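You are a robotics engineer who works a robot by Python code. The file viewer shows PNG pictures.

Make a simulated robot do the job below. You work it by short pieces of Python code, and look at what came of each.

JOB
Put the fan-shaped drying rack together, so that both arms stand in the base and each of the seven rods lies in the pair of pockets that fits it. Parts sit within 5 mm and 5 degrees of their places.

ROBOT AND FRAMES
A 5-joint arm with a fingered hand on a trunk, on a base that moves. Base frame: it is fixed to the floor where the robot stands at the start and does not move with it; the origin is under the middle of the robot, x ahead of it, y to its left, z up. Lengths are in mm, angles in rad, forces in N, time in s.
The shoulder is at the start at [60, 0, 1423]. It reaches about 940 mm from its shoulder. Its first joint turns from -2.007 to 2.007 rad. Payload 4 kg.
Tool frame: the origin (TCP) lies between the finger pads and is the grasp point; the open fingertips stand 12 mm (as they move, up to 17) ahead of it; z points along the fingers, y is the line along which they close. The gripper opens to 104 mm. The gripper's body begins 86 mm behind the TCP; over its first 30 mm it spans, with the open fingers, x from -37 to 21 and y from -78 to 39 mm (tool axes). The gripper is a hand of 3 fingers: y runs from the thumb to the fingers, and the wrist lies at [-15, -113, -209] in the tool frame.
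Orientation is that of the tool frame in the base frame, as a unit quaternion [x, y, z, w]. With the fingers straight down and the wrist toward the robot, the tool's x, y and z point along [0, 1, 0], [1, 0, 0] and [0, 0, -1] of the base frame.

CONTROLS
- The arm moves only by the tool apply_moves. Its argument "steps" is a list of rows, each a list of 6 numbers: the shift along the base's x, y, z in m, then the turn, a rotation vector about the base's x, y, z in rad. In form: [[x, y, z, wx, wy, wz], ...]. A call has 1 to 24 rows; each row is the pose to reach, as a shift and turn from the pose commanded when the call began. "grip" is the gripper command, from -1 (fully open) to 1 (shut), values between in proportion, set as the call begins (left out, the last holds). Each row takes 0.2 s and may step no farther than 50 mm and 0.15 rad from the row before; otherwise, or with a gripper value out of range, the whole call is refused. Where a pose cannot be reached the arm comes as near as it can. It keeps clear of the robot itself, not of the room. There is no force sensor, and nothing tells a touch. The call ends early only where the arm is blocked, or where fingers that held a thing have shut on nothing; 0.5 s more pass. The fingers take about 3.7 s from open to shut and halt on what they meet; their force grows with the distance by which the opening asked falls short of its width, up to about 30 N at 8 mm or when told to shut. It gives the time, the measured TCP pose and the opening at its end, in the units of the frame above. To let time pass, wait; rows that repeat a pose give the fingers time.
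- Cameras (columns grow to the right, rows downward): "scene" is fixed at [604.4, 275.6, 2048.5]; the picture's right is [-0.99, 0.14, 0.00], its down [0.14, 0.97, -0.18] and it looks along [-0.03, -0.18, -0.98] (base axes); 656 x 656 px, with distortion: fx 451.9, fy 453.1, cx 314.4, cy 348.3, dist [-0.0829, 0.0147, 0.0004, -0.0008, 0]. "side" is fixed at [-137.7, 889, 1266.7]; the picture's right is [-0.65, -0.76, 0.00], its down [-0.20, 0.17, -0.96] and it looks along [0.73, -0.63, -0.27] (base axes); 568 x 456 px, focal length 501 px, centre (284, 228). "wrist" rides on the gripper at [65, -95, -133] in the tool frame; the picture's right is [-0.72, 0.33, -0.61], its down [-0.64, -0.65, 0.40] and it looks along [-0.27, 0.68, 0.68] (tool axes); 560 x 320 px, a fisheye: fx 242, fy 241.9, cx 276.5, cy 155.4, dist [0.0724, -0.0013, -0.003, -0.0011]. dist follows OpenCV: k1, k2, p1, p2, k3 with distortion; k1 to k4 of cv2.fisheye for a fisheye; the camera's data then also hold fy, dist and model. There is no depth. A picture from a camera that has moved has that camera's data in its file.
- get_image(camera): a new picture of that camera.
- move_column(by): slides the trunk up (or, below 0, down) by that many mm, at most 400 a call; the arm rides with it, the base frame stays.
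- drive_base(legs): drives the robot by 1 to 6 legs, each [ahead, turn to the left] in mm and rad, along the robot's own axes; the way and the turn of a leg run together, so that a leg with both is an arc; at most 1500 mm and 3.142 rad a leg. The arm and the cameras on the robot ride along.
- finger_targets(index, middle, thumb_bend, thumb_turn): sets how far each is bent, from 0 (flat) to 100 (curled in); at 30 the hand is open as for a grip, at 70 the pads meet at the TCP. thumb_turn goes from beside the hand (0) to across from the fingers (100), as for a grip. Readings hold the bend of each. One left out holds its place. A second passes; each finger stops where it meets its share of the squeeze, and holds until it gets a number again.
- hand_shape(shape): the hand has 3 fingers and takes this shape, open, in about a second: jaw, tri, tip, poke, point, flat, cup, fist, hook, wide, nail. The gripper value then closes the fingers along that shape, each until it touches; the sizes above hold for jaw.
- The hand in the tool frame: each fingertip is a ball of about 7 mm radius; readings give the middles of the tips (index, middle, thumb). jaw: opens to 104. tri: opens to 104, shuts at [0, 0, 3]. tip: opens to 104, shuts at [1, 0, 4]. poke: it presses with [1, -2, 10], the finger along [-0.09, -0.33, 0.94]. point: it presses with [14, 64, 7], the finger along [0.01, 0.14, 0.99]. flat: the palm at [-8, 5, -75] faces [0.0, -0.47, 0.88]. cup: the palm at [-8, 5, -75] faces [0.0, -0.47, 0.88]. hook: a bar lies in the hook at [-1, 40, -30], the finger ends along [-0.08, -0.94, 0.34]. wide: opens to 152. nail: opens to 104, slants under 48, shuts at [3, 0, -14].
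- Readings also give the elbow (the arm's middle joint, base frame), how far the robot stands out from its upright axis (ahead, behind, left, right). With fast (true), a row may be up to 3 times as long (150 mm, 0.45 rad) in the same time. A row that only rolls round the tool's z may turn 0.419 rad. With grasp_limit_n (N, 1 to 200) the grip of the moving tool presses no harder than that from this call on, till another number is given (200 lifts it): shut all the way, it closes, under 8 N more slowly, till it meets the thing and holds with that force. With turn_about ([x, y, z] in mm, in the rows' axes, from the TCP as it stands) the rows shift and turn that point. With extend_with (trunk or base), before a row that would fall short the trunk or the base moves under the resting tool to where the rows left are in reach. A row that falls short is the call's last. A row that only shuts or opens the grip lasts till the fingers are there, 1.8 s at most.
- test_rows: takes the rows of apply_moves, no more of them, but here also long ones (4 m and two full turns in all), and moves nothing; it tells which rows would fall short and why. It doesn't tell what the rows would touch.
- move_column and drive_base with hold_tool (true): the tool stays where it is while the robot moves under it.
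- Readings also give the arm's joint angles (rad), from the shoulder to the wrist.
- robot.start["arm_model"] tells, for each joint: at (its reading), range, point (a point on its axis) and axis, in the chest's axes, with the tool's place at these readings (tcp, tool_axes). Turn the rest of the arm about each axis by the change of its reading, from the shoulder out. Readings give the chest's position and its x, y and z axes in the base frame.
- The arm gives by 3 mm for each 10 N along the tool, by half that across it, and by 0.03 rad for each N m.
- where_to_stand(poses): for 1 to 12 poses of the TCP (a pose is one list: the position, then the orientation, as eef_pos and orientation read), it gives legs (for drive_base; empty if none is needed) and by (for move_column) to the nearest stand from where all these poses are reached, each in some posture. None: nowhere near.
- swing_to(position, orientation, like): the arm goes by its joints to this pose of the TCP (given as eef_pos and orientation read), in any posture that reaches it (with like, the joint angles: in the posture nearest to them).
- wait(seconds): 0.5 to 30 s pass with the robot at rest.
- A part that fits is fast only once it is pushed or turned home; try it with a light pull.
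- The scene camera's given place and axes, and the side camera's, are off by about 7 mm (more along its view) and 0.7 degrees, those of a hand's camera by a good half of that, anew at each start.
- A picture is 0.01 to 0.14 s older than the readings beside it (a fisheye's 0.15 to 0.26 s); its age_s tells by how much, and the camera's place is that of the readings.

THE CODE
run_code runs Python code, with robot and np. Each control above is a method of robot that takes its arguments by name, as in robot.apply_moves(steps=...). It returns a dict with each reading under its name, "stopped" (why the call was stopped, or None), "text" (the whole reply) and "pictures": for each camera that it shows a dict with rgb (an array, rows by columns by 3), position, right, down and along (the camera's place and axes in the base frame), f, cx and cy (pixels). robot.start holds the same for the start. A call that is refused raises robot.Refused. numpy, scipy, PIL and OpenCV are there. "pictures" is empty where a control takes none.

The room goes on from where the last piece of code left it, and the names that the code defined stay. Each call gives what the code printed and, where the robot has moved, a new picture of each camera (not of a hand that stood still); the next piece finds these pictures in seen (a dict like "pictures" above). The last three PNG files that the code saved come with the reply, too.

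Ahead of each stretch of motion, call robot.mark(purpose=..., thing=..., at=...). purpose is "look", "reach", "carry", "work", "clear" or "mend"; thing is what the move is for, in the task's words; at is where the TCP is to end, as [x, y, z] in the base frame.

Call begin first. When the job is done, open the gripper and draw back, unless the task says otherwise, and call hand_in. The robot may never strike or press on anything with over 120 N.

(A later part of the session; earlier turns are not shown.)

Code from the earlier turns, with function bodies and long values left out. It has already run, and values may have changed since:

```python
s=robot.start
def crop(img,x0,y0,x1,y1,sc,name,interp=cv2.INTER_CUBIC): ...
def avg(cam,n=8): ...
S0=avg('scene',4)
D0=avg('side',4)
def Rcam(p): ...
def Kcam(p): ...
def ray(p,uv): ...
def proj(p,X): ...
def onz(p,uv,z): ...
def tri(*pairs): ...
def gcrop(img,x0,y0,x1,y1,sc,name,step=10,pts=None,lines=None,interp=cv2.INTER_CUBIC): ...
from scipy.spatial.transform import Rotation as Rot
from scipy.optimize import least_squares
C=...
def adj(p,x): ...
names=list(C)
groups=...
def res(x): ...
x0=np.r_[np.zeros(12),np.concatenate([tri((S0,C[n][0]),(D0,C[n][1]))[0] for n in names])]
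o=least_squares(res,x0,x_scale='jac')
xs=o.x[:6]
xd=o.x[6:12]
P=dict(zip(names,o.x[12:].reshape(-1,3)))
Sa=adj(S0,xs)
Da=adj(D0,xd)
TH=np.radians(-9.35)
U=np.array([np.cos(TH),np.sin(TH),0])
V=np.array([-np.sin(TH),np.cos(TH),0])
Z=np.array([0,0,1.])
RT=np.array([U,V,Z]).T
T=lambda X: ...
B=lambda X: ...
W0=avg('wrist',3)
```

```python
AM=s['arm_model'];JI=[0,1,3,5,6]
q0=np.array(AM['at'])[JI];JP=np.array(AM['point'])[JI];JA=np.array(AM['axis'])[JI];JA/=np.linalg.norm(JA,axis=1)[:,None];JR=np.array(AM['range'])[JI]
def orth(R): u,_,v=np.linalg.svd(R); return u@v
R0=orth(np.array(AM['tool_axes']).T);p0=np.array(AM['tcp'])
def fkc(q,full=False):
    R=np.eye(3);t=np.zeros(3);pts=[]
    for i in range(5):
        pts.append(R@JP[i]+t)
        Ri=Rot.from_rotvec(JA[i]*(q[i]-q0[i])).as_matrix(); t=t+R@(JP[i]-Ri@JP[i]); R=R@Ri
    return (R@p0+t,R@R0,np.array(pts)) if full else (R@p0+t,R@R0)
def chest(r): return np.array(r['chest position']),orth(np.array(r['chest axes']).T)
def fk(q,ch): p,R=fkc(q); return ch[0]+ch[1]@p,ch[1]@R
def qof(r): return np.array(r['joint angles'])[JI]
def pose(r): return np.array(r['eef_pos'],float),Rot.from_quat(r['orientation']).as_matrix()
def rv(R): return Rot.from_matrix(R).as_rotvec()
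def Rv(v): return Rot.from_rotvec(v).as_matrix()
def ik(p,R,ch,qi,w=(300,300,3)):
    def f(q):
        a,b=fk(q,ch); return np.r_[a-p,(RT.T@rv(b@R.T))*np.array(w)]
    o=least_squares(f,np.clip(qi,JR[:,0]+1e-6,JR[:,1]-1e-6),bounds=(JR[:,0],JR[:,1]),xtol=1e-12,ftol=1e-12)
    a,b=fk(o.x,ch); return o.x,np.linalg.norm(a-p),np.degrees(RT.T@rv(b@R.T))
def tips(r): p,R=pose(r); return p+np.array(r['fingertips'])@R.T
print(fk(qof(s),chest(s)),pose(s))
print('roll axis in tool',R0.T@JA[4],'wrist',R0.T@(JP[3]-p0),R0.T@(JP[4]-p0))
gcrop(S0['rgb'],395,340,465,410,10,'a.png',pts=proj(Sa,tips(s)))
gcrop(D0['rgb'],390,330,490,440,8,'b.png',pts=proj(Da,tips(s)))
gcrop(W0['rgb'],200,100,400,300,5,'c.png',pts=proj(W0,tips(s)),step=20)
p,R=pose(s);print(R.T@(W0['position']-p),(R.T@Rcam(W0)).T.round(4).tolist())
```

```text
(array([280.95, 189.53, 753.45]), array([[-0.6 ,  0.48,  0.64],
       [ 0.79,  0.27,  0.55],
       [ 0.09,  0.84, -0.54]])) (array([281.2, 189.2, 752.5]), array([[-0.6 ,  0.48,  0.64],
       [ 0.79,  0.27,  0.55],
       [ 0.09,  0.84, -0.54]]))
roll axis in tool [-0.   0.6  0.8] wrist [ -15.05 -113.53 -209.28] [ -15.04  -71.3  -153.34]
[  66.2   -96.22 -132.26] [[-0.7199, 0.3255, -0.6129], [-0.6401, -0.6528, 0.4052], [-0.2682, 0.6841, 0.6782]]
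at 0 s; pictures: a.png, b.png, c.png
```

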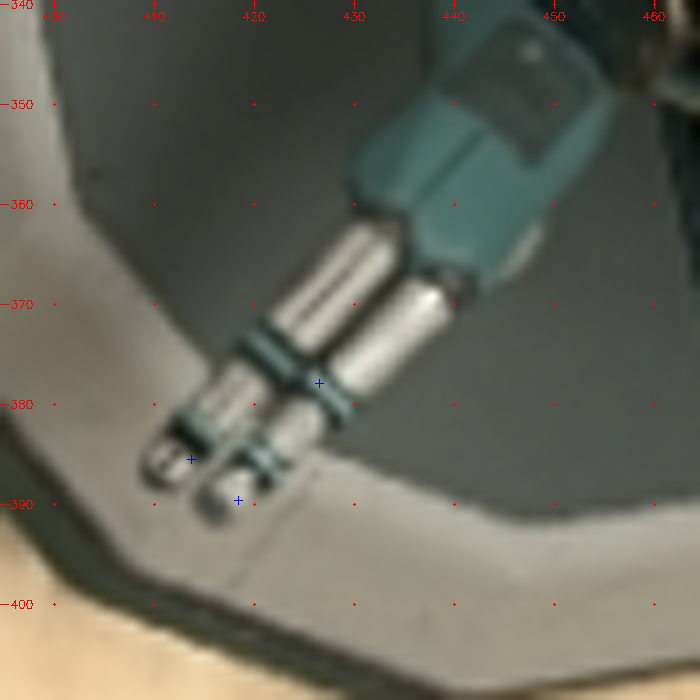

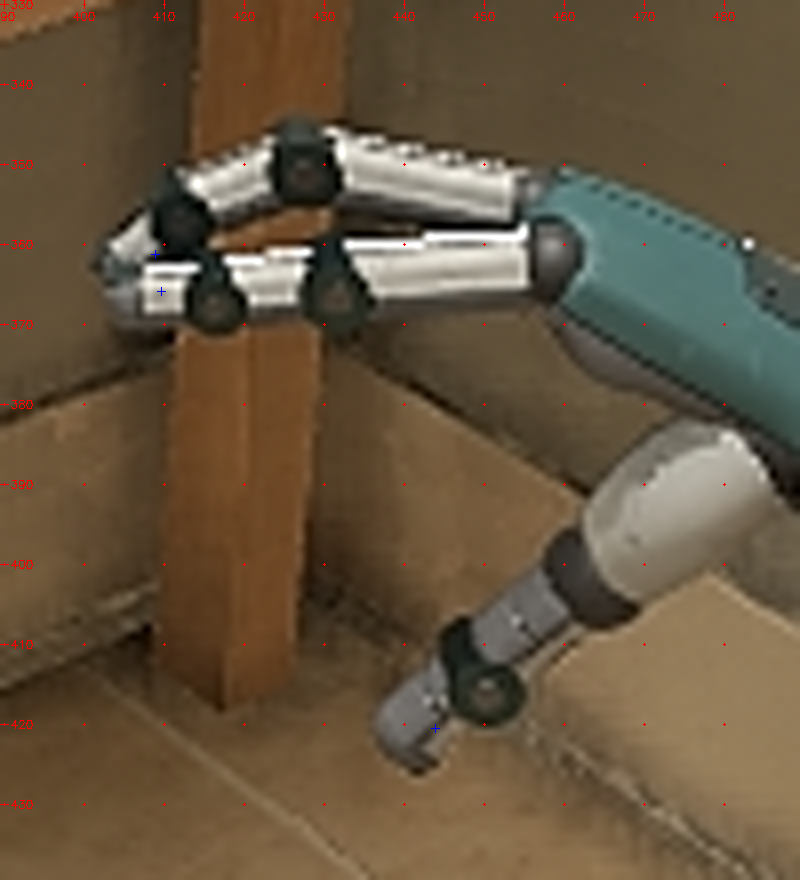

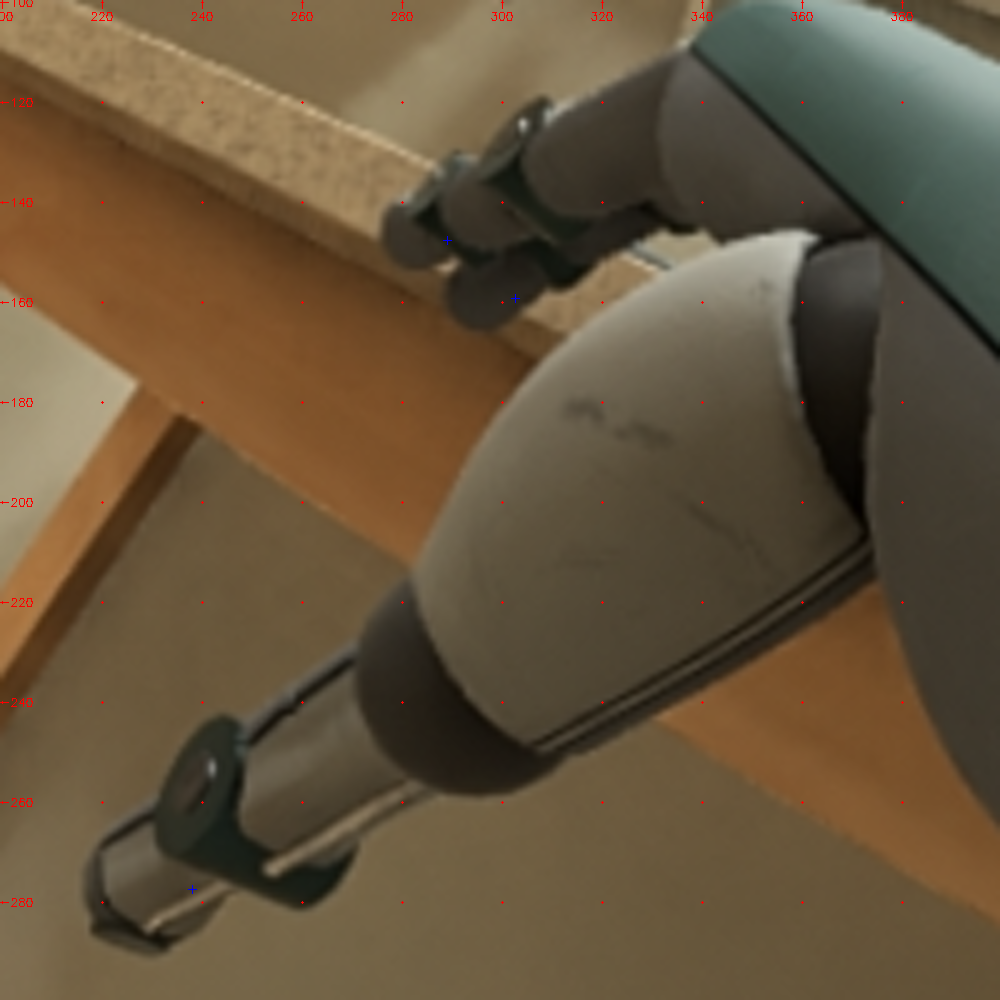

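```python
def Rside(yaw):  # tool x up, z horizontal at yaw (deg, table frame)
    a=np.radians(yaw); z=B([np.cos(a),np.sin(a),0]); x=Z; return np.array([x,np.cross(z,x),z]).T
def Rdown(tilt=0,yaw=0): # z down, y outward
    R=np.array([V,U,-Z]).T
    return Rv(Z*np.radians(yaw))@Rv(-V*np.radians(tilt))@R
def mkch(u,v,h,z): return B([u,v,z]),Rv(Z*(np.radians(h)+TH))
def basepose(r):
    c,R=chest(r); t=T(c); return t[0],t[1],np.degrees(np.arctan2(R[1,0],R[0,0])-TH)
def stand_v(p,R,u,h,z,qi):
    def f(x):
        a,b=fk(x[:5],mkch(u,x[5]*1000,h,z)); return np.r_[a-p,300*rv(b@R.T)]
    o=least_squares(f,np.r_[qi,T(p)[1]/1000+.3]); return o.x[5]*1000,o.x[:5],o.cost
qs=np.array([-.65,1.6,1.2,-1,1.57]);qd=np.array([-1.57,1.2,1.5,0,0])
for nm,p,R,qi in [('A',[587,-72.5,1015],Rside(-14),qs),('AL',[723.6,722.4,1035],Rside(0),qs),('ALup',[723.6,722.4,1100],Rside(0),qs),('B',[587,-152,1015],Rside(14),qs),('BR',[723,472.4,1035],Rside(0),qs),
   ('r0',[455,142,885],Rdown(),qd),('r6',[719,142,885],Rdown(),qd),('m',[697,165,870],Rdown(),qd),('pf',[843,597,1100],Rdown(),qd),('pn',[603,597,1100],Rdown(),qd)]:
    for zc in (1343,):
        v,q,c=stand_v(B(p),R,70,-90,zc,qi); ch=mkch(70,v,-90,zc); pts=fkc(q,True)[2]
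        print(nm,zc,round(v),q,round(c,3),'elbow',T(ch[0]+ch[1]@pts[2]),'wrist',T(ch[0]+ch[1]@pts[3]))
def simlegs(b,legs,n=1):
    u,v,h=b;h=np.radians(h);out=[]
    for d,t in legs:
        for i in range(n):
            dd,tt=d/n,t/n; c=dd*np.sinc(tt/2/np.pi); u+=c*np.cos(h+tt/2);v+=c*np.sin(h+tt/2);h+=tt;out.append((u,v,np.degrees(h)))
    return np.array(out)
vA=stand_v(B([589,-72.5,1015]),Rside(-14),60,-90,1343,qs)[0]
o=least_squares(lambda x:simlegs(basepose(s),[[-90,x[0]],[x[1],x[2]]])[-1]-[60,vA,-90],[-2.2,-500,.4]);legs=[[-90,o.x[0]],[o.x[1],o.x[2]]];print(legs)
tc=tips(s)-chest(s)[0]
for b in simlegs(basepose(s),legs,8):
    ch=mkch(*b,1423);print(b,T(ch[0]+tc@ch[1].T)[:,0].max())
```

```text
A 1343 570 [-0.68  1.61  1.02 -1.06  1.57] 0.0 elbow [ 282.3   247.57 1291.68] wrist [411.35  88.24 999.9 ]
AL 1343 1231 [-0.93  1.58  1.01 -1.02  1.57] 0.0 elbow [ 340.64  966.7  1302.58] wrist [ 514.28  835.87 1019.9 ]
ALup 1343 1231 [-0.93  1.39  1.21 -1.03  1.57] 0.0 elbow [ 341.8   965.83 1368.69] wrist [ 514.28  835.87 1084.9 ]
B 1343 89 [-1.17  1.43  1.9  -1.76  1.57] 0.0 elbow [ 383.98 -104.25 1355.26] wrist [356.45 -92.53 999.9 ]
BR 1343 980 [-0.93  1.58  1.02 -1.02  1.57] 0.0 elbow [ 340.7   716.21 1303.21] wrist [ 513.68  585.87 1019.9 ]
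r0 1343 187 [-1.57  1.15  2.25 -0.9   0.  ] 0.0 elbow [ 395.18  126.94 1446.83] wrist [ 341.47  126.96 1094.28]
r6 1343 187 [-1.57  1.32  1.34 -0.16  0.  ] 0.0 elbow [ 407.91  126.97 1391.17] wrist [ 605.47  126.96 1094.28]
m 1343 210 [-1.57  1.32  1.41 -0.24  0.  ] 0.0 elbow [ 408.1   149.96 1389.79] wrist [ 583.47  149.96 1079.28]
pf 1343 642 [-1.57  1.18  0.87  0.45  0.  ] 0.0 elbow [ 397.45  581.98 1439.41] wrist [ 729.47  581.96 1309.28]
pn 1343 642 [-1.57  0.59  2.06 -0.16  0.  ] 0.0 elbow [ 289.51  581.97 1604.56] wrist [ 489.47  581.96 1309.28]
[[-90, np.float64(-2.1318268243768634)], [np.float64(-541.1806358229296), np.float64(0.397842212520497)]]
[-11.67  -0.61  -5.92] 326.31639304408645
[-22.58   2.01 -21.19] 346.60812453495885
[-32.4    7.42 -36.45] 341.91556158953983
[-40.46  15.23 -51.72] 316.1745792035841
[-46.18  24.88 -66.99] 268.49815151315903
[-49.15  35.69 -82.26] 201.35132922836726
[-49.17  46.91 -97.53] 119.47410698060523
[ -46.24   57.73 -112.79] 28.646320370163753
[ -21.59  120.72 -109.95] 71.39948624096479
[  -0.11  184.86 -107.1 ] 110.76102627368817
[  18.16  249.99 -104.25] 146.6336154880006
[  33.18  315.94 -101.4 ] 178.9285556511376
[ 44.89 382.56 -98.55] 207.5659945923351
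[ 53.28 449.68 -95.7 ] 232.47512364456844
[ 58.32 517.13 -92.85] 253.59435272540932
[ 60.   584.75 -90.  ] 270.87146262409414
at 0 s; pictures: none, as the robot has not moved
```

```python
LOG=[]
def show(r):
    p,R=pose(r); pf,Rf=fk(qof(r),chest(r))
    print('t',r['time'],'stopped',r['stopped'],'tcpT',T(p),'fk-d',T(pf-p),np.degrees(T(rv(Rf@R.T))),'w',r['width'],'q',qof(r),'base',np.array(basepose(r)),chest(r)[0][2])
def note(r):
    global last
    last=r;LOG.append({k:v for k,v in r.items() if k!='pictures'});show(r);return r
robot.mark(purpose='reach',thing='first arm',at=B([589,-72.5,1015]).tolist())
r=note(robot.drive_base(legs=[[float(a),float(b)] for a,b in legs]));print(r['text'])
if not r['stopped']:
    r=note(robot.move_column(by=-80));print(r['text'])
```

```text
t 8.6 stopped None tcpT [256.38 299.33 753.4 ] fk-d [-2.07  0.22 -0.88] [0.02 0.09 0.09] w 103.7 q [-0.65  2.59  0.92 -2.01  0.09] base [ 68.45 582.66 -90.79] 1422.6
time: 8.6
eef_pos: [301.6, 253.7, 753.4]
orientation: [0.858, 0.185, 0.153, 0.454]
width: 103.7
shape: jaw
bend: [30.0, 30.0, 30.0, 97.0]
fingertips: [[5.2, 58.2, 3.2], [-11.8, 59.2, 3.3], [0.3, -59.8, 2.0]]
joint angles: [-0.648, 2.59, 0.0, 0.92, 0.0, -2.009, 0.094]
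elbow: [217.6, 375.1, 1112.9]
trunk travel left (down, up): [-936.0, 54.0]
robot x, y, heading: [162.7, 566.0, -1.746]
stands out: [330.0, 286.0, 326.0, 326.0]
chest position: [162.2, 563.8, 1422.6]
chest axes: [[-0.176, -0.9844, 0.0001], [0.9844, -0.176, -0.0001], [0.0001, 0.0001, 1.0]]
t 9.6 stopped the arm was blocked (arm near the robot's body); the commanded pose is now the measured one tcpT [253.93 298.82 740.2 ] fk-d [-1.64  2.17 -0.68] [0.03 0.02 0.01] w 103.8 q [-0.65  2.6   0.9  -2.    0.09] base [ 66.31 583.93 -90.77] 1411.4
time: 9.6
eef_pos: [299.1, 253.6, 740.2]
orientation: [0.858, 0.186, 0.153, 0.454]
width: 103.8
shape: jaw
bend: [30.0, 30.0, 30.0, 97.0]
fingertips: [[5.2, 58.2, 3.2], [-11.8, 59.2, 3.3], [0.3, -59.8, 2.0]]
joint angles: [-0.648, 2.599, 0.0, 0.904, 0.0, -2.002, 0.094]
elbow: [215.6, 377.3, 1101.5]
trunk travel left (down, up): [-925.0, 65.0]
robot x, y, heading: [162.7, 566.0, -1.746]
stands out: [330.0, 286.0, 326.0, 326.0]
chest position: [160.3, 565.4, 1411.4]
chest axes: [[-0.1757, -0.9845, 0.0004], [0.9845, -0.1757, 0.0003], [-0.0002, 0.0004, 1.0]]
stopped: the arm was blocked (arm near the robot's body); the commanded pose is now the measured one
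at 10 s; pictures: scene, wrist, side
```

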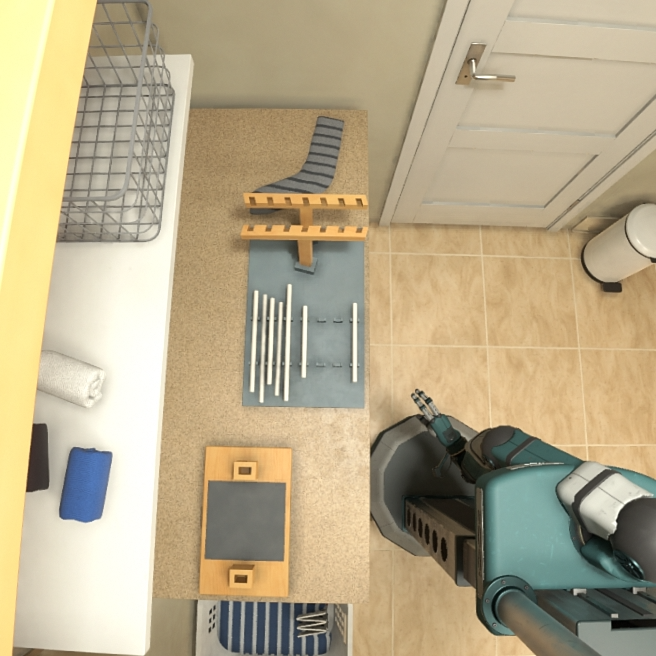

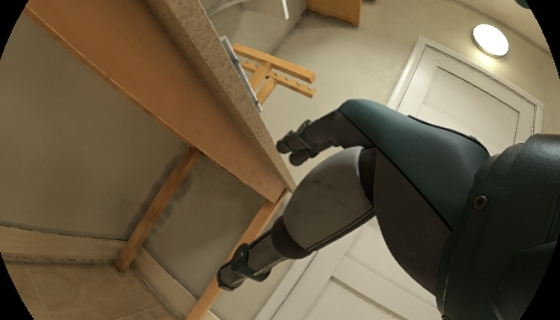

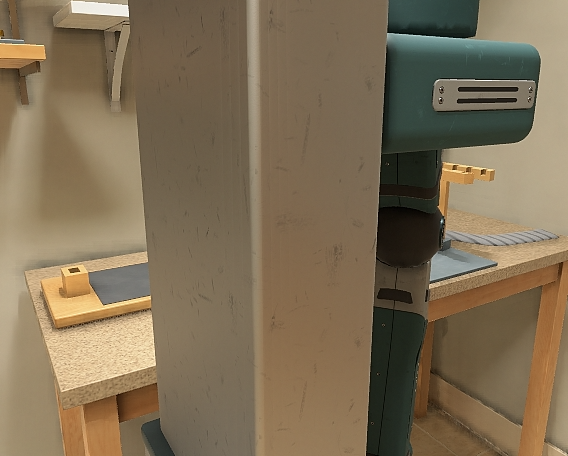

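```python
from scipy.interpolate import PchipInterpolator,CubicSpline
PICS=[dict(r=s,scene=S0,side=D0,wrist=W0,tag='start')]
def snap(tag,cams=('scene','side','wrist'),n=3):
    d=dict(r=last,tag=tag,ch=CH())
    for c in cams: d[c]=avg(c,n)
    PICS.append(d); return d
stand0=0
def CH():  # chest pose, averaged over the readings at this stand
    L=LOG[stand0:]
    Rm=Rot.from_matrix([chest(r)[1] for r in L]+[pose(r)[1]@fkc(qof(r))[1].T for r in L]).mean().as_matrix()
    c=np.array([chest(r)[0] for r in L]+[pose(r)[0]-Rm@fkc(qof(r))[0] for r in L])
    m=c.mean(0); k=abs(c[:,2]-c[-1,2])<4; m[2]=c[k,2].mean(); return m,Rm
def solve(pT,pitch,roll,ch,qi):
    g=lambda x:np.array([x[0],x[1],x[2],pitch-x[1]-x[2],roll])
    o=least_squares(lambda x:fk(g(x),ch)[0]-B(pT),qi[:3],xtol=1e-12,ftol=1e-12); q=g(o.x)
    assert o.cost<.05 and (q>JR[:,0]-.01).all() and (q<JR[:,1]+.01).all(),('unreachable',pT,q,o.cost)
    return q
def st(q,ch): return np.r_[T(fk(q,ch)[0]),q[1:4].sum(),q[4]]
PS=stand_v(B([587,-72.5,1015]),Rside(-14),70,-90,1343,qs)[1];PIT_S,ROL_S=PS[1:4].sum(),PS[4]
PD=stand_v(B([719,142,885]),Rdown(),70,-90,1343,qd)[1];PIT_D,ROL_D=PD[1:4].sum(),PD[4];print(PIT_S,ROL_S,PIT_D,ROL_D)
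def path(q,wps,ch,step=40,ang=.13,ease=True):
    W=np.array([st(q,ch)]+[list(w) for w in wps],float)
    d=np.maximum(np.linalg.norm(np.diff(W[:,:3],axis=0),axis=1)/step,np.linalg.norm(np.diff(W[:,3:],axis=0),axis=1)/ang)+1e-6
    t=np.r_[0,np.cumsum(d)];f=PchipInterpolator(t,W)
    tt=np.linspace(0,t[-1],80);Q=[q]
    for a in tt[1:]: w=f(a);Q.append(solve(w[:3],w[3],w[4],ch,Q[-1]))
    F=[fk(a,ch) for a in Q]
    c=np.r_[0,np.cumsum([max(np.linalg.norm(a[0]-b[0])/step,np.linalg.norm(rv(a[1]@b[1].T))/ang)+1e-9 for a,b in zip(F[:-1],F[1:])])]
    n=max(1,int(np.ceil(c[-1]+(.9 if ease and c[-1]>1 else 0))));w=np.ones(n)
    if ease and n>2: w[0]=.6;w[-1]=.5
    out=[];qq=q
    for a in np.interp(np.cumsum(w)/w.sum()*c[-1],c,tt): x=f(a);qq=solve(x[:3],x[3],x[4],ch,qq);out.append(qq)
    return out
def rows(q,Q,ch):
    p,R=fk(q,ch); return [np.r_[(fk(a,ch)[0]-p)/1000,rv(fk(a,ch)[1]@R.T)].tolist() for a in Q]
HAND=np.array([[6,59,5,8],[-11,59,5,8],[0,-60,3,8],[6,62,-35,12],[-15,62,-35,12],[-8,20,-85,30],[-8,-25,-105,40],[65,-95,-133,25],[-15,-71,-153,45],[-15,-113,-209,55]],float)
BOX={'table':([410,-580,720],[1010,795,862]),'heads':([440,-166,1062],[735,-58,1090]),'shelf':([765,-235,1395],[1050,720,1425]),'shelf2':([780,690,1270],[1050,1500,1330])}
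def clear(Q,ch,boxes=None):
    out={}
    for n,(lo,hi) in (boxes or BOX).items():
        m=1e9
        for q in Q:
            p,R=fk(q,ch);X=T(p+HAND[:,:3]@R.T);m=min(m,(np.linalg.norm(X-np.clip(X,lo,hi),axis=1)-HAND[:,3]).min())
        out[n]=round(m)
    return out
gw=lambda w:float(1-2*w/104)
snap('stand1')
ch=CH();qc=qof(last);print(st(qc,ch))
zA=np.array([np.cos(np.radians(-14)),np.sin(np.radians(-14)),0]);gA=np.array([587,-72.5,1015.])
Q=path(qc,[[305,230,900,PIT_S,.75],[*(gA-170*zA),PIT_S,ROL_S]],ch)
print(len(Q),np.array(Q),clear(Q,ch));print(robot.test_rows(steps=rows(qc,Q,ch))['text'])
try: print(solve(gA,PIT_S,ROL_S,ch,Q[-1]))
except AssertionError as e: print(e)
```

```text
1.5708664789905649 1.5707858995586275 2.495887174085432 1.4709358411504486e-05
[254.22 299.72 739.9    1.5    0.09]
Traceback (most recent call last):
  File "code9", line 51, in <module>
    Q=path(qc,[[305,230,900,PIT_S,.75],[*(gA-170*zA),PIT_S,ROL_S]],ch)
  File "code9", line 27, in path
    for a in tt[1:]: w=f(a);Q.append(solve(w[:3],w[3],w[4],ch,Q[-1]))
                                     ~~~~~^^^^^^^^^^^^^^^^^^^^^^^^^^
  File "code9", line 17, in solve
    assert o.cost<.05 and (q>JR[:,0]-.01).all() and (q<JR[:,1]+.01).all(),('unreachable',pT,q,o.cost)
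           ^^^^^^^^^^^^^^^^^^^^^^^^^^^^^^^^^^^^^^^^^^^^^^^^^^^^^^^^^^^^^^
AssertionError: ('unreachable', array([255.52, 298.73, 746.06]), array([-0.65,  2.57,  0.96, -2.02,  0.12]), np.float64(8.077935669463161e-27))
at 10 s; pictures: none, as the robot has not moved
```

```python
Q=path(qc,[[300,235,885,1.85,.7],[*(gA-170*zA),PIT_S,ROL_S]],ch)
print(len(Q));print(np.array([np.r_[a,st(a,ch)[:3],np.linalg.norm((fkc(a,True)[2][3]-JP[0])[:2])] for a in [qc]+Q]),clear(Q,ch));print(robot.test_rows(steps=rows(qc,Q,ch))['text'])
try: print(solve(gA,PIT_S,ROL_S,ch,Q[-1]))
except AssertionError as e: print(e)
```

```text
Traceback (most recent call last):
  File "code10", line 2, in <module>
    Q=path(qc,[[300,235,885,1.85,.7],[*(gA-170*zA),PIT_S,ROL_S]],ch)
  File "code9", line 27, in path
    for a in tt[1:]: w=f(a);Q.append(solve(w[:3],w[3],w[4],ch,Q[-1]))
                                     ~~~~~^^^^^^^^^^^^^^^^^^^^^^^^^^
  File "code9", line 17, in solve
    assert o.cost<.05 and (q>JR[:,0]-.01).all() and (q<JR[:,1]+.01).all(),('unreachable',pT,q,o.cost)
           ^^^^^^^^^^^^^^^^^^^^^^^^^^^^^^^^^^^^^^^^^^^^^^^^^^^^^^^^^^^^^^
AssertionError: ('unreachable', array([256.26, 298.28, 750.46]), array([-0.65,  2.52,  1.04, -2.03,  0.13]), np.float64(3.3927329811745276e-26))
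at 10 s; pictures: none, as the robot has not moved
```

```python
def jpath(q,Qw,ch,step=42,ang=.135):
    W=np.array([q]+list(Qw));t=np.r_[0,np.cumsum(np.linalg.norm(np.diff(W,axis=0),axis=1))];f=PchipInterpolator(t,W)
    tt=np.linspace(0,t[-1],100);F=[fk(f(a),ch) for a in tt]
    c=np.r_[0,np.cumsum([max(np.linalg.norm(a[0]-b[0])/step,np.linalg.norm(rv(a[1]@b[1].T))/ang)+1e-9 for a,b in zip(F[:-1],F[1:])])]
    n=int(np.ceil(c[-1]+.9));w=np.ones(n);w[0]=.6;w[-1]=.5
    return [f(a) for a in np.interp(np.cumsum(w)/w.sum()*c[-1],c,tt)]
qe=solve(gA-170*zA,PIT_S,ROL_S,ch,qs);qm=solve([310,225,900],1.65,.75,ch,qs)
Q=jpath(qc,[qm,qe],ch)
print(len(Q));print(np.array([np.r_[a,st(a,ch)[:3],np.linalg.norm((fkc(a,True)[2][3]-JP[0])[:2])] for a in [qc]+Q]),clear(Q,ch));print(robot.test_rows(steps=rows(qc,Q,ch))['text'])
try: print(solve(gA,PIT_S,ROL_S,ch,Q[-1]))
except AssertionError as e: print(e)
```

```text
Traceback (most recent call last):
  File "code11", line 8, in <module>
    qe=solve(gA-170*zA,PIT_S,ROL_S,ch,qs);qm=solve([310,225,900],1.65,.75,ch,qs)
                                             ~~~~~^^^^^^^^^^^^^^^^^^^^^^^^^^^^^^
  File "code9", line 17, in solve
    assert o.cost<.05 and (q>JR[:,0]-.01).all() and (q<JR[:,1]+.01).all(),('unreachable',pT,q,o.cost)
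           ^^^^^^^^^^^^^^^^^^^^^^^^^^^^^^^^^^^^^^^^^^^^^^^^^^^^^^^^^^^^^^
AssertionError: ('unreachable', [310, 225, 900], array([-0.61,  1.94,  1.76, -2.05,  0.75]), np.float64(2.908056841006738e-26))
at 10 s; pictures: none, as the robot has not moved
```

```python
qm=solve([320,200,900],1.72,.75,ch,qs)
Q=jpath(qc,[qm,qe],ch)
print(len(Q));print(np.array([np.r_[a,st(a,ch)[:3],np.linalg.norm((fkc(a,True)[2][3]-JP[0])[:2])] for a in [qc]+Q]),clear(Q,ch));print(robot.test_rows(steps=rows(qc,Q,ch))['text'])
try: print(solve(gA,PIT_S,ROL_S,ch,Q[-1]))
except AssertionError as e: print(e)
```

```text
14
[[  -0.65    2.6     0.9    -2.      0.09  254.22  299.72  739.9    52.84]
 [  -0.64    2.5     1.06   -2.      0.14  259.11  293.49  747.98   62.14]
 [  -0.64    2.34    1.3    -2.      0.24  268.46  281.24  771.44   80.67]
 [  -0.63    2.19    1.5    -1.98    0.35  279.03  266.62  803.04  101.53]
 [  -0.62    2.06    1.65   -1.97    0.47  290.55  249.55  836.68  123.42]
 [  -0.61    1.95    1.74   -1.95    0.59  302.9   229.79  867.53  146.13]
 [  -0.6     1.88    1.78   -1.93    0.71  316.02  207.16  893.41  170.22]
 [  -0.59    1.82    1.78   -1.9     0.84  329.95  181.51  913.97  196.97]
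 [  -0.58    1.77    1.75   -1.84    0.96  344.83  152.39  930.2   227.87]
 [  -0.57    1.73    1.7    -1.77    1.09  360.38  120.01  944.48  262.29]
 [  -0.56    1.7     1.64   -1.69    1.21  375.68   86.13  958.19  298.12]
 [  -0.55    1.68    1.56   -1.61    1.32  390.15   52.09  972.4   333.93]
 [  -0.54    1.67    1.48   -1.54    1.42  403.7    18.25  987.97  369.4 ]
 [  -0.53    1.66    1.39   -1.47    1.52  416.21  -15.02 1005.43  404.25]
 [  -0.53    1.66    1.34   -1.43    1.57  422.05  -31.37 1015.    421.39]] {'table': 58, 'heads': 47, 'shelf': 486, 'shelf2': 651}
would fall short: row 1, 2, 3, 4, 5, 6, 7, 8, 9, 10, 11, 12, 13, 14 (row 1: the arm would meet the robot's body; short by 8.0 mm and 0.052 rad; another posture of the arm reaches the last pose; with extend_with the robot looks for a place from which the rows are in reach)
fingertips at the last pose, as now bent (base frame): [[383.0, -150.0, 1022.0], [383.0, -152.0, 1005.0], [445.0, -52.0, 1015.0]]
[-0.69  1.95  0.51 -0.89  1.57]
at 10 s; pictures: scene, wrist, side
```

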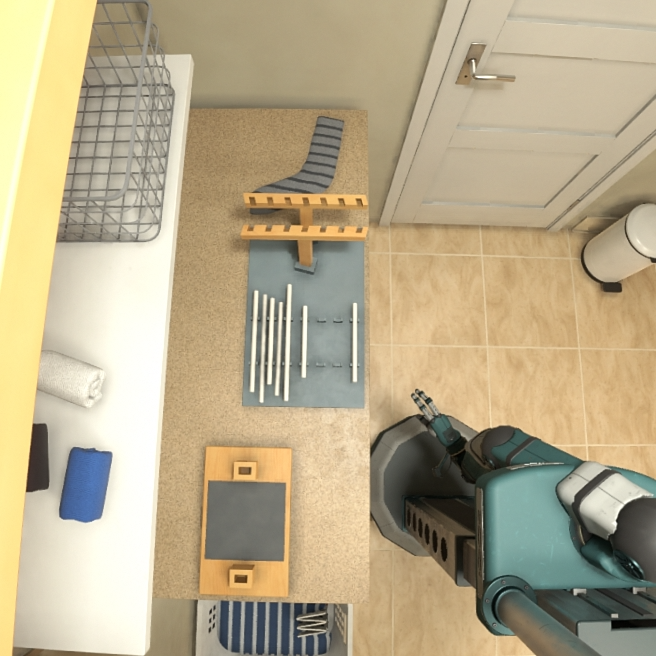

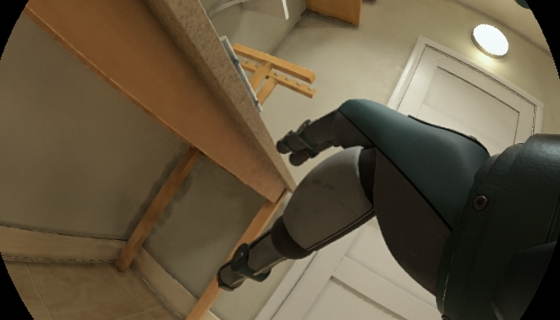

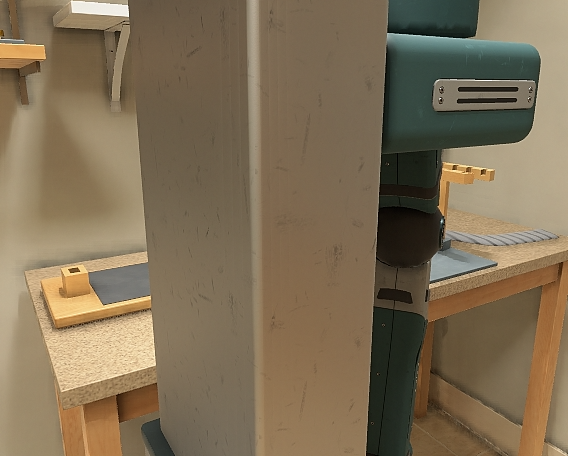

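```python
def tst(Q,q=None): return robot.test_rows(steps=rows(qc if q is None else q,Q,ch))['text'].split('\n')[0]
print('zero',tst([qc]))
for j in range(5):
    for d in (-.1,-.02,.02,.1):
        q=qc.copy();q[j]+=d
        if (q>JR[:,0]).all(): print(j,d,tst([q])[:150])
print('end',tst([qe]))
```

```text
zero every row is in reach
0 -0.1 every row is in reach
0 -0.02 every row is in reach
0 0.02 every row is in reach
0 0.1 every row is in reach
1 -0.1 would fall short: row 1 (row 1: the arm would meet the robot's body; short by 52.0 mm and 0.07 rad; no clear posture reaches the last pose from here; 
1 -0.02 every row is in reach
1 0.02 would fall short: row 1 (row 1: the arm would meet the robot's body; short by 5.0 mm and 0.0 rad; no clear posture reaches the last pose from here; wi
1 0.1 would fall short: row 1 (row 1: the arm would meet the robot's body; short by 62.0 mm and 0.087 rad; no clear posture reaches the last pose from here;
2 -0.1 every row is in reach
2 -0.02 every row is in reach
2 0.02 every row is in reach
2 0.1 every row is in reach
3 0.02 every row is in reach
3 0.1 every row is in reach
4 -0.1 every row is in reach
4 -0.02 every row is in reach
4 0.02 every row is in reach
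4 0.1 every row is in reach
end would fall short: row 1 (row 1: the arm would meet the robot's body; short by 454.0 mm and 1.449 rad; another posture of the arm reaches the last pose; with extend_with the robot looks for a place from which the rows are in reach)
at 10 s; pictures: scene, wrist, side
```

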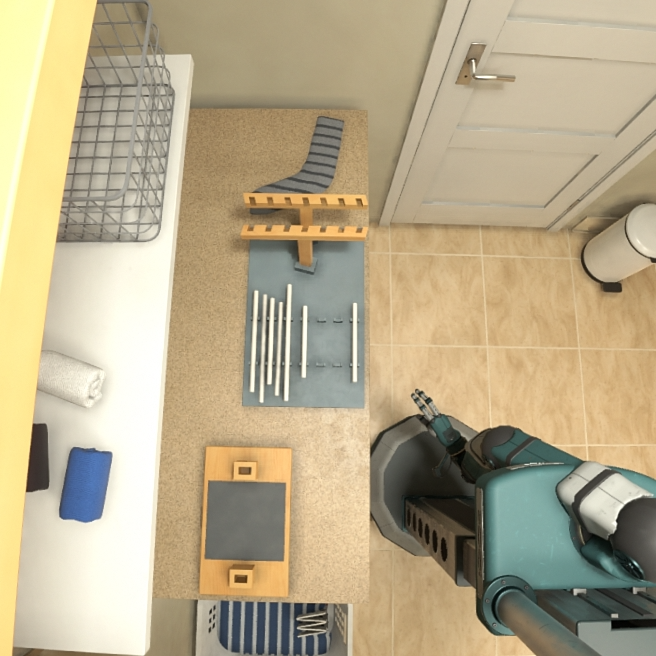

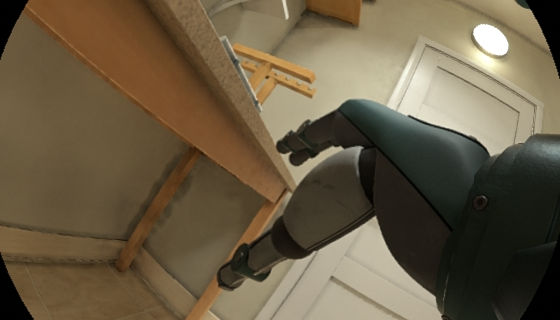

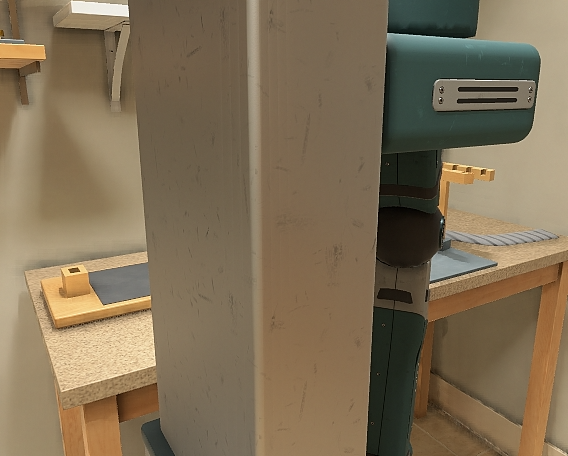

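```python
def lin(a,b,n): return [a+(b-a)*(i+1)/n for i in range(n)]
for j1 in (-1.5,-1.2,-.9,-.75,-.55,-.45,-.3,-.15,0,.2):
    a=qc.copy();a[0]=j1;b=a.copy();b[1:4]=[1.9,1.75,-1.9]
    print(j1,tst(lin(qc,a,6)+lin(a,b,12))[:230])
```

```text
-1.5 would fall short: row 12, 13, 14, 15, 16, 17, 18 (row 12: the arm would meet the robot's body; short by 17.0 mm and 0.017 rad; the last pose is in reach with the trunk moved by -50.0 mm; with extend_with the robot looks for a plac
-1.2 would fall short: row 12, 13, 14, 15, 16, 17, 18 (row 12: the arm would meet the robot's body; short by 8.0 mm and 0.017 rad; the last pose is in reach with the trunk moved by -50.0 mm; with extend_with the robot looks for a place
-0.9 would fall short: row 9, 10, 11, 12, 13, 14, 15, 16, 17, 18 (row 9: the arm would meet the robot's body; short by 14.0 mm and 0.017 rad; another posture of the arm reaches the last pose; with extend_with the robot looks for a plac
-0.75 would fall short: row 8, 9, 10, 11, 12, 13, 14, 15, 16, 17, 18 (row 8: the arm would meet the robot's body; short by 13.0 mm and 0.017 rad; another posture of the arm reaches the last pose; with extend_with the robot looks for a p
-0.55 would fall short: row 7, 8, 9, 10, 11, 12, 13, 14, 15, 16, 17, 18 (row 7: the arm would meet the robot's body; short by 11.0 mm and 0.017 rad; another posture of the arm reaches the last pose; with extend_with the robot looks for 
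-0.45 would fall short: row 6, 7, 8, 9, 10, 11, 12, 13, 14, 15, 16, 17, 18 (row 6: the arm would meet the robot's body; short by 11.0 mm and 0.035 rad; another posture of the arm reaches the last pose; with extend_with the robot looks f
-0.3 would fall short: row 3, 4, 5, 6, 7, 8, 9, 10, 11, 12, 13, 14, 15, 16, 17, 18 (row 3: the arm would meet the robot's body; short by 4.0 mm and 0.017 rad; another posture of the arm reaches the last pose; with extend_with the robot
-0.15 would fall short: row 2, 3, 4, 5, 6, 7, 8, 9, 10, 11, 12, 13, 14, 15, 16, 17, 18 (row 2: the arm would meet the robot's body; short by 4.0 mm and 0.017 rad; another posture of the arm reaches the last pose; with extend_with the ro
0 would fall short: row 2, 3, 4, 5, 6, 7, 8, 9, 10, 11, 12, 13, 14, 15, 16, 17, 18 (row 2: the arm would meet the robot's body; short by 18.0 mm and 0.07 rad; another posture of the arm reaches the last pose; with extend_with the ro
0.2 would fall short: row 2, 3, 4, 5, 6, 7, 8, 9, 10, 11, 12, 13, 14, 15, 16, 17, 18 (row 2: the arm would meet the robot's body; short by 37.0 mm and 0.122 rad; another posture of the arm reaches the last pose; with extend_with the r
at 10 s; pictures: scene, wrist, side
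```

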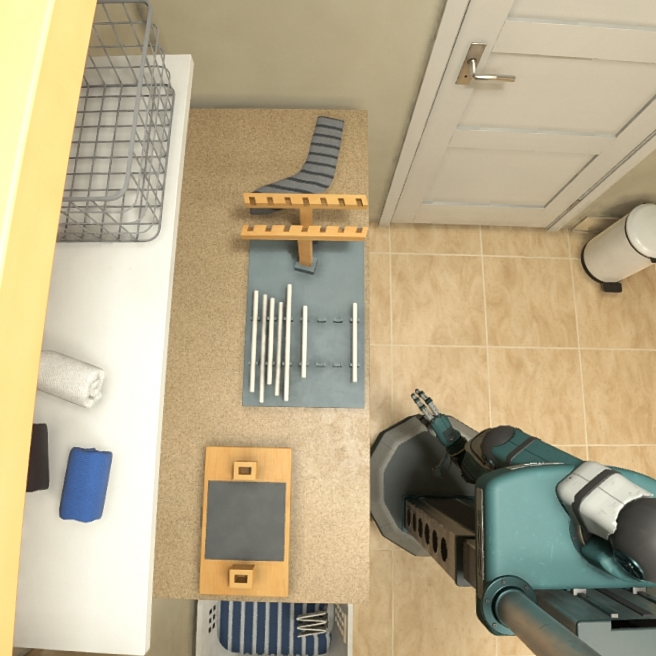

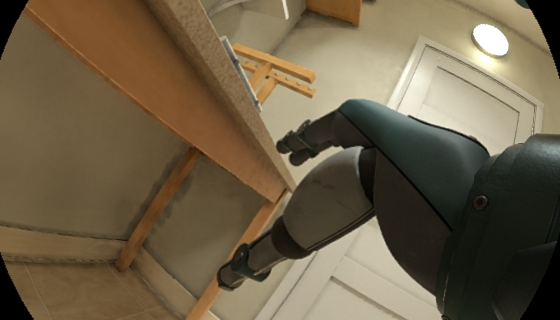

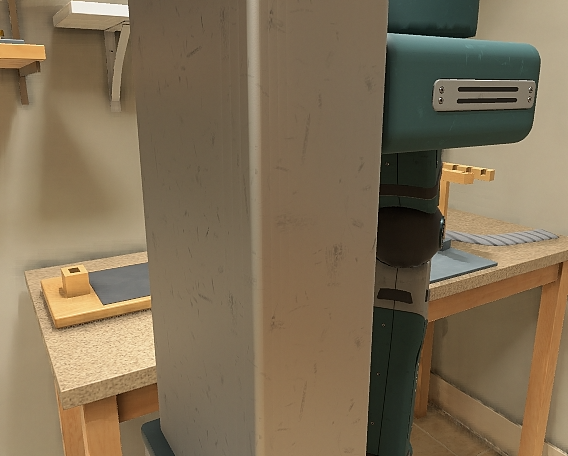

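```python
import re,time
def firstbad(Q,q=None):
    try: t=tst(Q,q)
    except robot.Refused as e: return -1,str(e)
    m=re.search(r'\(row (\d+): ([^;]*)',t)
    return (int(m.group(1)),m.group(2)) if m else (None,t)
t0=time.time()
for j1 in (-1.93,-1.75,-1.57,-1.4,-1.2):
    for j3 in (.3,.9,1.5):
        a=qc.copy();a[0]=j1;b=a.copy();b[1:4]=[2.4,j3,-1.8];c=b.copy();c[1]=1.8
        QQ=lin(qc,a,8)+lin(a,b,4)+lin(b,c,12);n,t=firstbad(QQ)
        print(j1,j3,n,None if n is None else QQ[n-1],t[:100])
print(time.time()-t0)
print(T(onz(Sa,[(480,470),(478,620),(575,462)],1312)))
```

```text
-1.93 0.3 6 [-1.61  2.6   0.9  -2.    0.09] the arm would meet the robot's body
-1.93 0.9 6 [-1.61  2.6   0.9  -2.    0.09] the arm would meet the robot's body
-1.93 1.5 6 [-1.61  2.6   0.9  -2.    0.09] the arm would meet the robot's body
-1.75 0.3 7 [-1.61  2.6   0.9  -2.    0.09] the arm would meet the robot's body
-1.75 0.9 7 [-1.61  2.6   0.9  -2.    0.09] the arm would meet the robot's body
-1.75 1.5 7 [-1.61  2.6   0.9  -2.    0.09] the arm would meet the robot's body
-1.57 0.3 13 [-1.57  2.35  0.3  -1.8   0.09] the arm would meet the robot's body
-1.57 0.9 14 [-1.57  2.3   0.9  -1.8   0.09] the arm would meet the robot's body
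-1.57 1.5 14 [-1.57  2.3   1.5  -1.8   0.09] the arm would meet the robot's body
-1.4 0.3 14 [-1.4   2.3   0.3  -1.8   0.09] the arm would meet the robot's body
-1.4 0.9 14 [-1.4   2.3   0.9  -1.8   0.09] the arm would meet the robot's body
-1.4 1.5 14 [-1.4   2.3   1.5  -1.8   0.09] the arm would meet the robot's body
-1.2 0.3 14 [-1.2   2.3   0.3  -1.8   0.09] the arm would meet the robot's body
-1.2 0.9 15 [-1.2   2.25  0.9  -1.8   0.09] the arm would meet the robot's body
-1.2 1.5 15 [-1.2   2.25  1.5  -1.8   0.09] the arm would meet the robot's body
6.0571653842926025
[[ 288.37  432.21 1312.  ]
 [ 296.34  660.62 1312.  ]
 [ 128.54  419.7  1312.  ]]
at 10 s; pictures: scene, wrist, side
```

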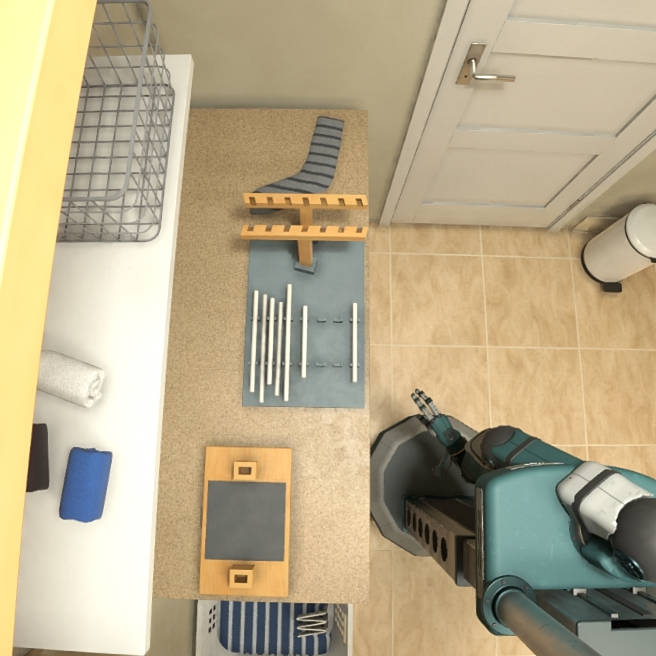

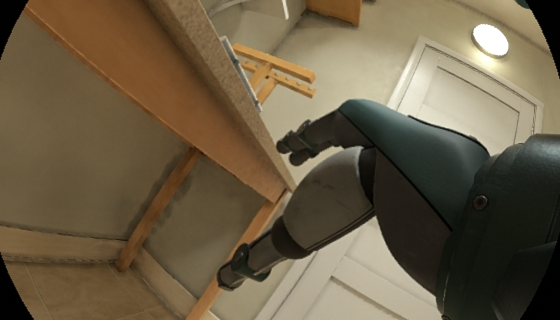

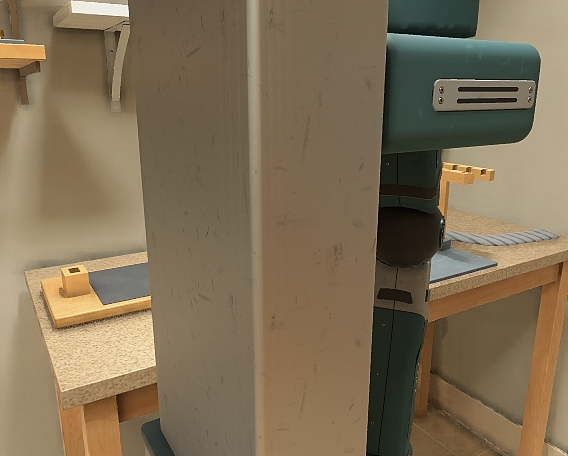

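```python
for a in range(0,360,15):
    d=np.array([np.cos(np.radians(a)),np.sin(np.radians(a)),0,0,0])
    QQ=[qc+d*.03*(i+1)+[0,0,0,.02,0] for i in range(24)];QQ=[x for x in QQ if x[1]<2.7]
    t=tst(QQ);n,_=firstbad(QQ)
    print(a,n,None if n is None else QQ[n-1][:2],t[t.find('('):][:150])
```

```text
0 6 [-0.47  2.6 ] (row 6: the arm would meet the robot's body; short by 5.0 mm and 0.017 rad; no clear posture reaches the last pose from here; with extend_with the rob
15 2 [-0.59  2.61] (row 2: the arm would meet the robot's body; short by 4.0 mm and 0.017 rad; no clear posture reaches the last pose from here; with extend_with the rob
30 2 [-0.6   2.63] (row 2: the arm would meet the robot's body; short by 15.0 mm and 0.035 rad; no clear posture reaches the last pose from here; with extend_with the ro
45 1 [-0.63  2.62] (row 1: the arm would meet the robot's body; short by 7.0 mm and 0.017 rad; no clear posture reaches the last pose from here; with extend_with the rob
60 1 [-0.63  2.62] (row 1: the arm would meet the robot's body; short by 11.0 mm and 0.017 rad; no clear posture reaches the last pose from here; with extend_with the ro
75 1 [-0.64  2.63] (row 1: the arm would meet the robot's body; short by 13.0 mm and 0.035 rad; no clear posture reaches the last pose from here; with extend_with the ro
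90 1 [-0.65  2.63] (row 1: the arm would meet the robot's body; short by 14.0 mm and 0.035 rad; no clear posture reaches the last pose from here; with extend_with the ro
105 1 [-0.66  2.63] (row 1: the arm would meet the robot's body; short by 13.0 mm and 0.035 rad; no clear posture reaches the last pose from here; with extend_with the ro
120 1 [-0.66  2.62] (row 1: the arm would meet the robot's body; short by 11.0 mm and 0.017 rad; no clear posture reaches the last pose from here; with extend_with the ro
135 1 [-0.67  2.62] (row 1: the arm would meet the robot's body; short by 7.0 mm and 0.017 rad; no clear posture reaches the last pose from here; with extend_with the rob
150 2 [-0.7   2.63] (row 2: the arm would meet the robot's body; short by 15.0 mm and 0.035 rad; no clear posture reaches the last pose from here; with extend_with the ro
165 2 [-0.71  2.61] (row 2: the arm would meet the robot's body; short by 4.0 mm and 0.017 rad; no clear posture reaches the last pose from here; with extend_with the rob
180 None None h
195 None None h
210 5 [-0.78  2.52] (row 5: the arm would meet the robot's body; short by 8.0 mm and 0.017 rad; the last pose is in reach with the trunk moved by -500.0 mm; with extend_w
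225 3 [-0.71  2.54] (row 3: the arm would meet the robot's body; short by 15.0 mm and 0.035 rad; the last pose is in reach with the trunk moved by 50.0 mm; with extend_wi
240 2 [-0.68  2.55] (row 2: the arm would meet the robot's body; short by 11.0 mm and 0.017 rad; the last pose is in reach with the trunk moved by -350.0 mm; with extend_
255 2 [-0.66  2.54] (row 2: the arm would meet the robot's body; short by 17.0 mm and 0.017 rad; another posture of the arm reaches the last pose; with extend_with the ro
270 2 [-0.65  2.54] (row 2: the arm would meet the robot's body; short by 21.0 mm and 0.035 rad; another posture of the arm reaches the last pose; with extend_with the ro
285 2 [-0.63  2.54] (row 2: the arm would meet the robot's body; short by 20.0 mm and 0.035 rad; another posture of the arm reaches the last pose; with extend_with the ro
300 2 [-0.62  2.55] (row 2: the arm would meet the robot's body; short by 19.0 mm and 0.035 rad; another posture of the arm reaches the last pose; with extend_with the ro
315 2 [-0.61  2.56] (row 2: the arm would meet the robot's body; short by 14.0 mm and 0.017 rad; another posture of the arm reaches the last pose; with extend_with the ro
330 2 [-0.6   2.57] (row 2: the arm would meet the robot's body; short by 7.0 mm and 0.017 rad; the last pose is in reach with the trunk moved by -500.0 mm; with extend_w
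345 3 [-0.56  2.58] (row 3: the arm would meet the robot's body; short by 8.0 mm and 0.017 rad; no clear posture reaches the last pose from here; with extend_with the rob
at 10 s; pictures: scene, wrist, side
```

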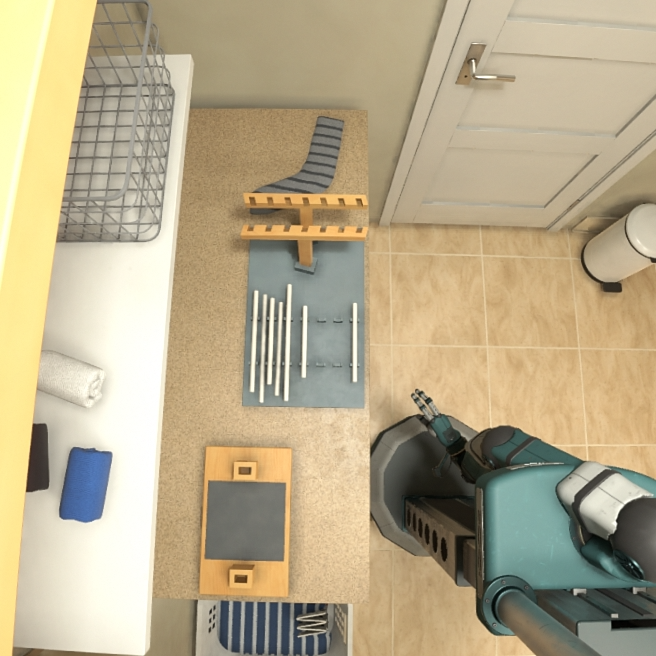

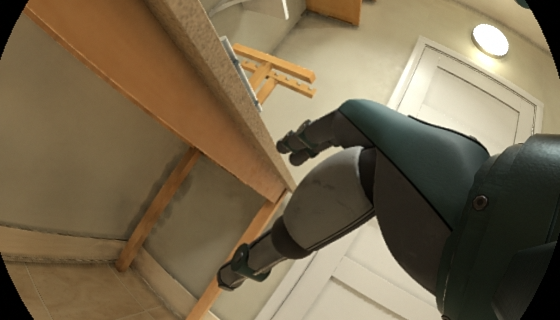

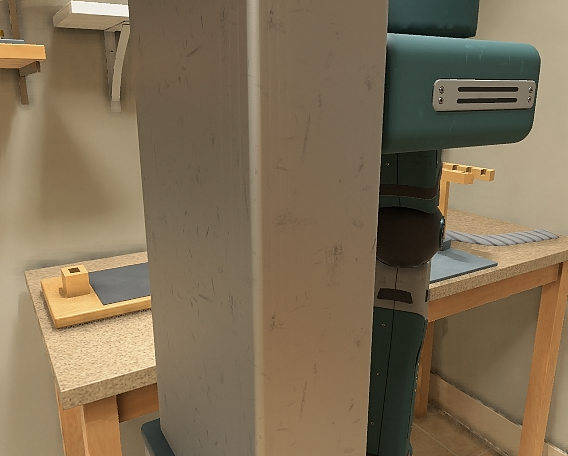

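```python
d=snap('stand1b',cams=('scene','side'))
pts=ch[0]+fkc(qc,True)[2]@ch[1].T
gcrop(d['scene']['rgb'],400,380,656,656,4,'a.png',step=20,pts=proj(Sa,pts));gcrop(d['side']['rgb'],360,0,568,330,3,'b.png',step=20,pts=proj(Da,pts))
c0=chest(s);gcrop(S0['rgb'],480,150,656,360,6,'c.png',step=20,pts=proj(Sa,c0[0]+fkc(qof(s),True)[2]@c0[1].T))
print([m for m in dir(robot) if not m.startswith('_')])
```

```text
['Refused', 'start']
at 10 s; pictures: a.png, b.png, c.png
```

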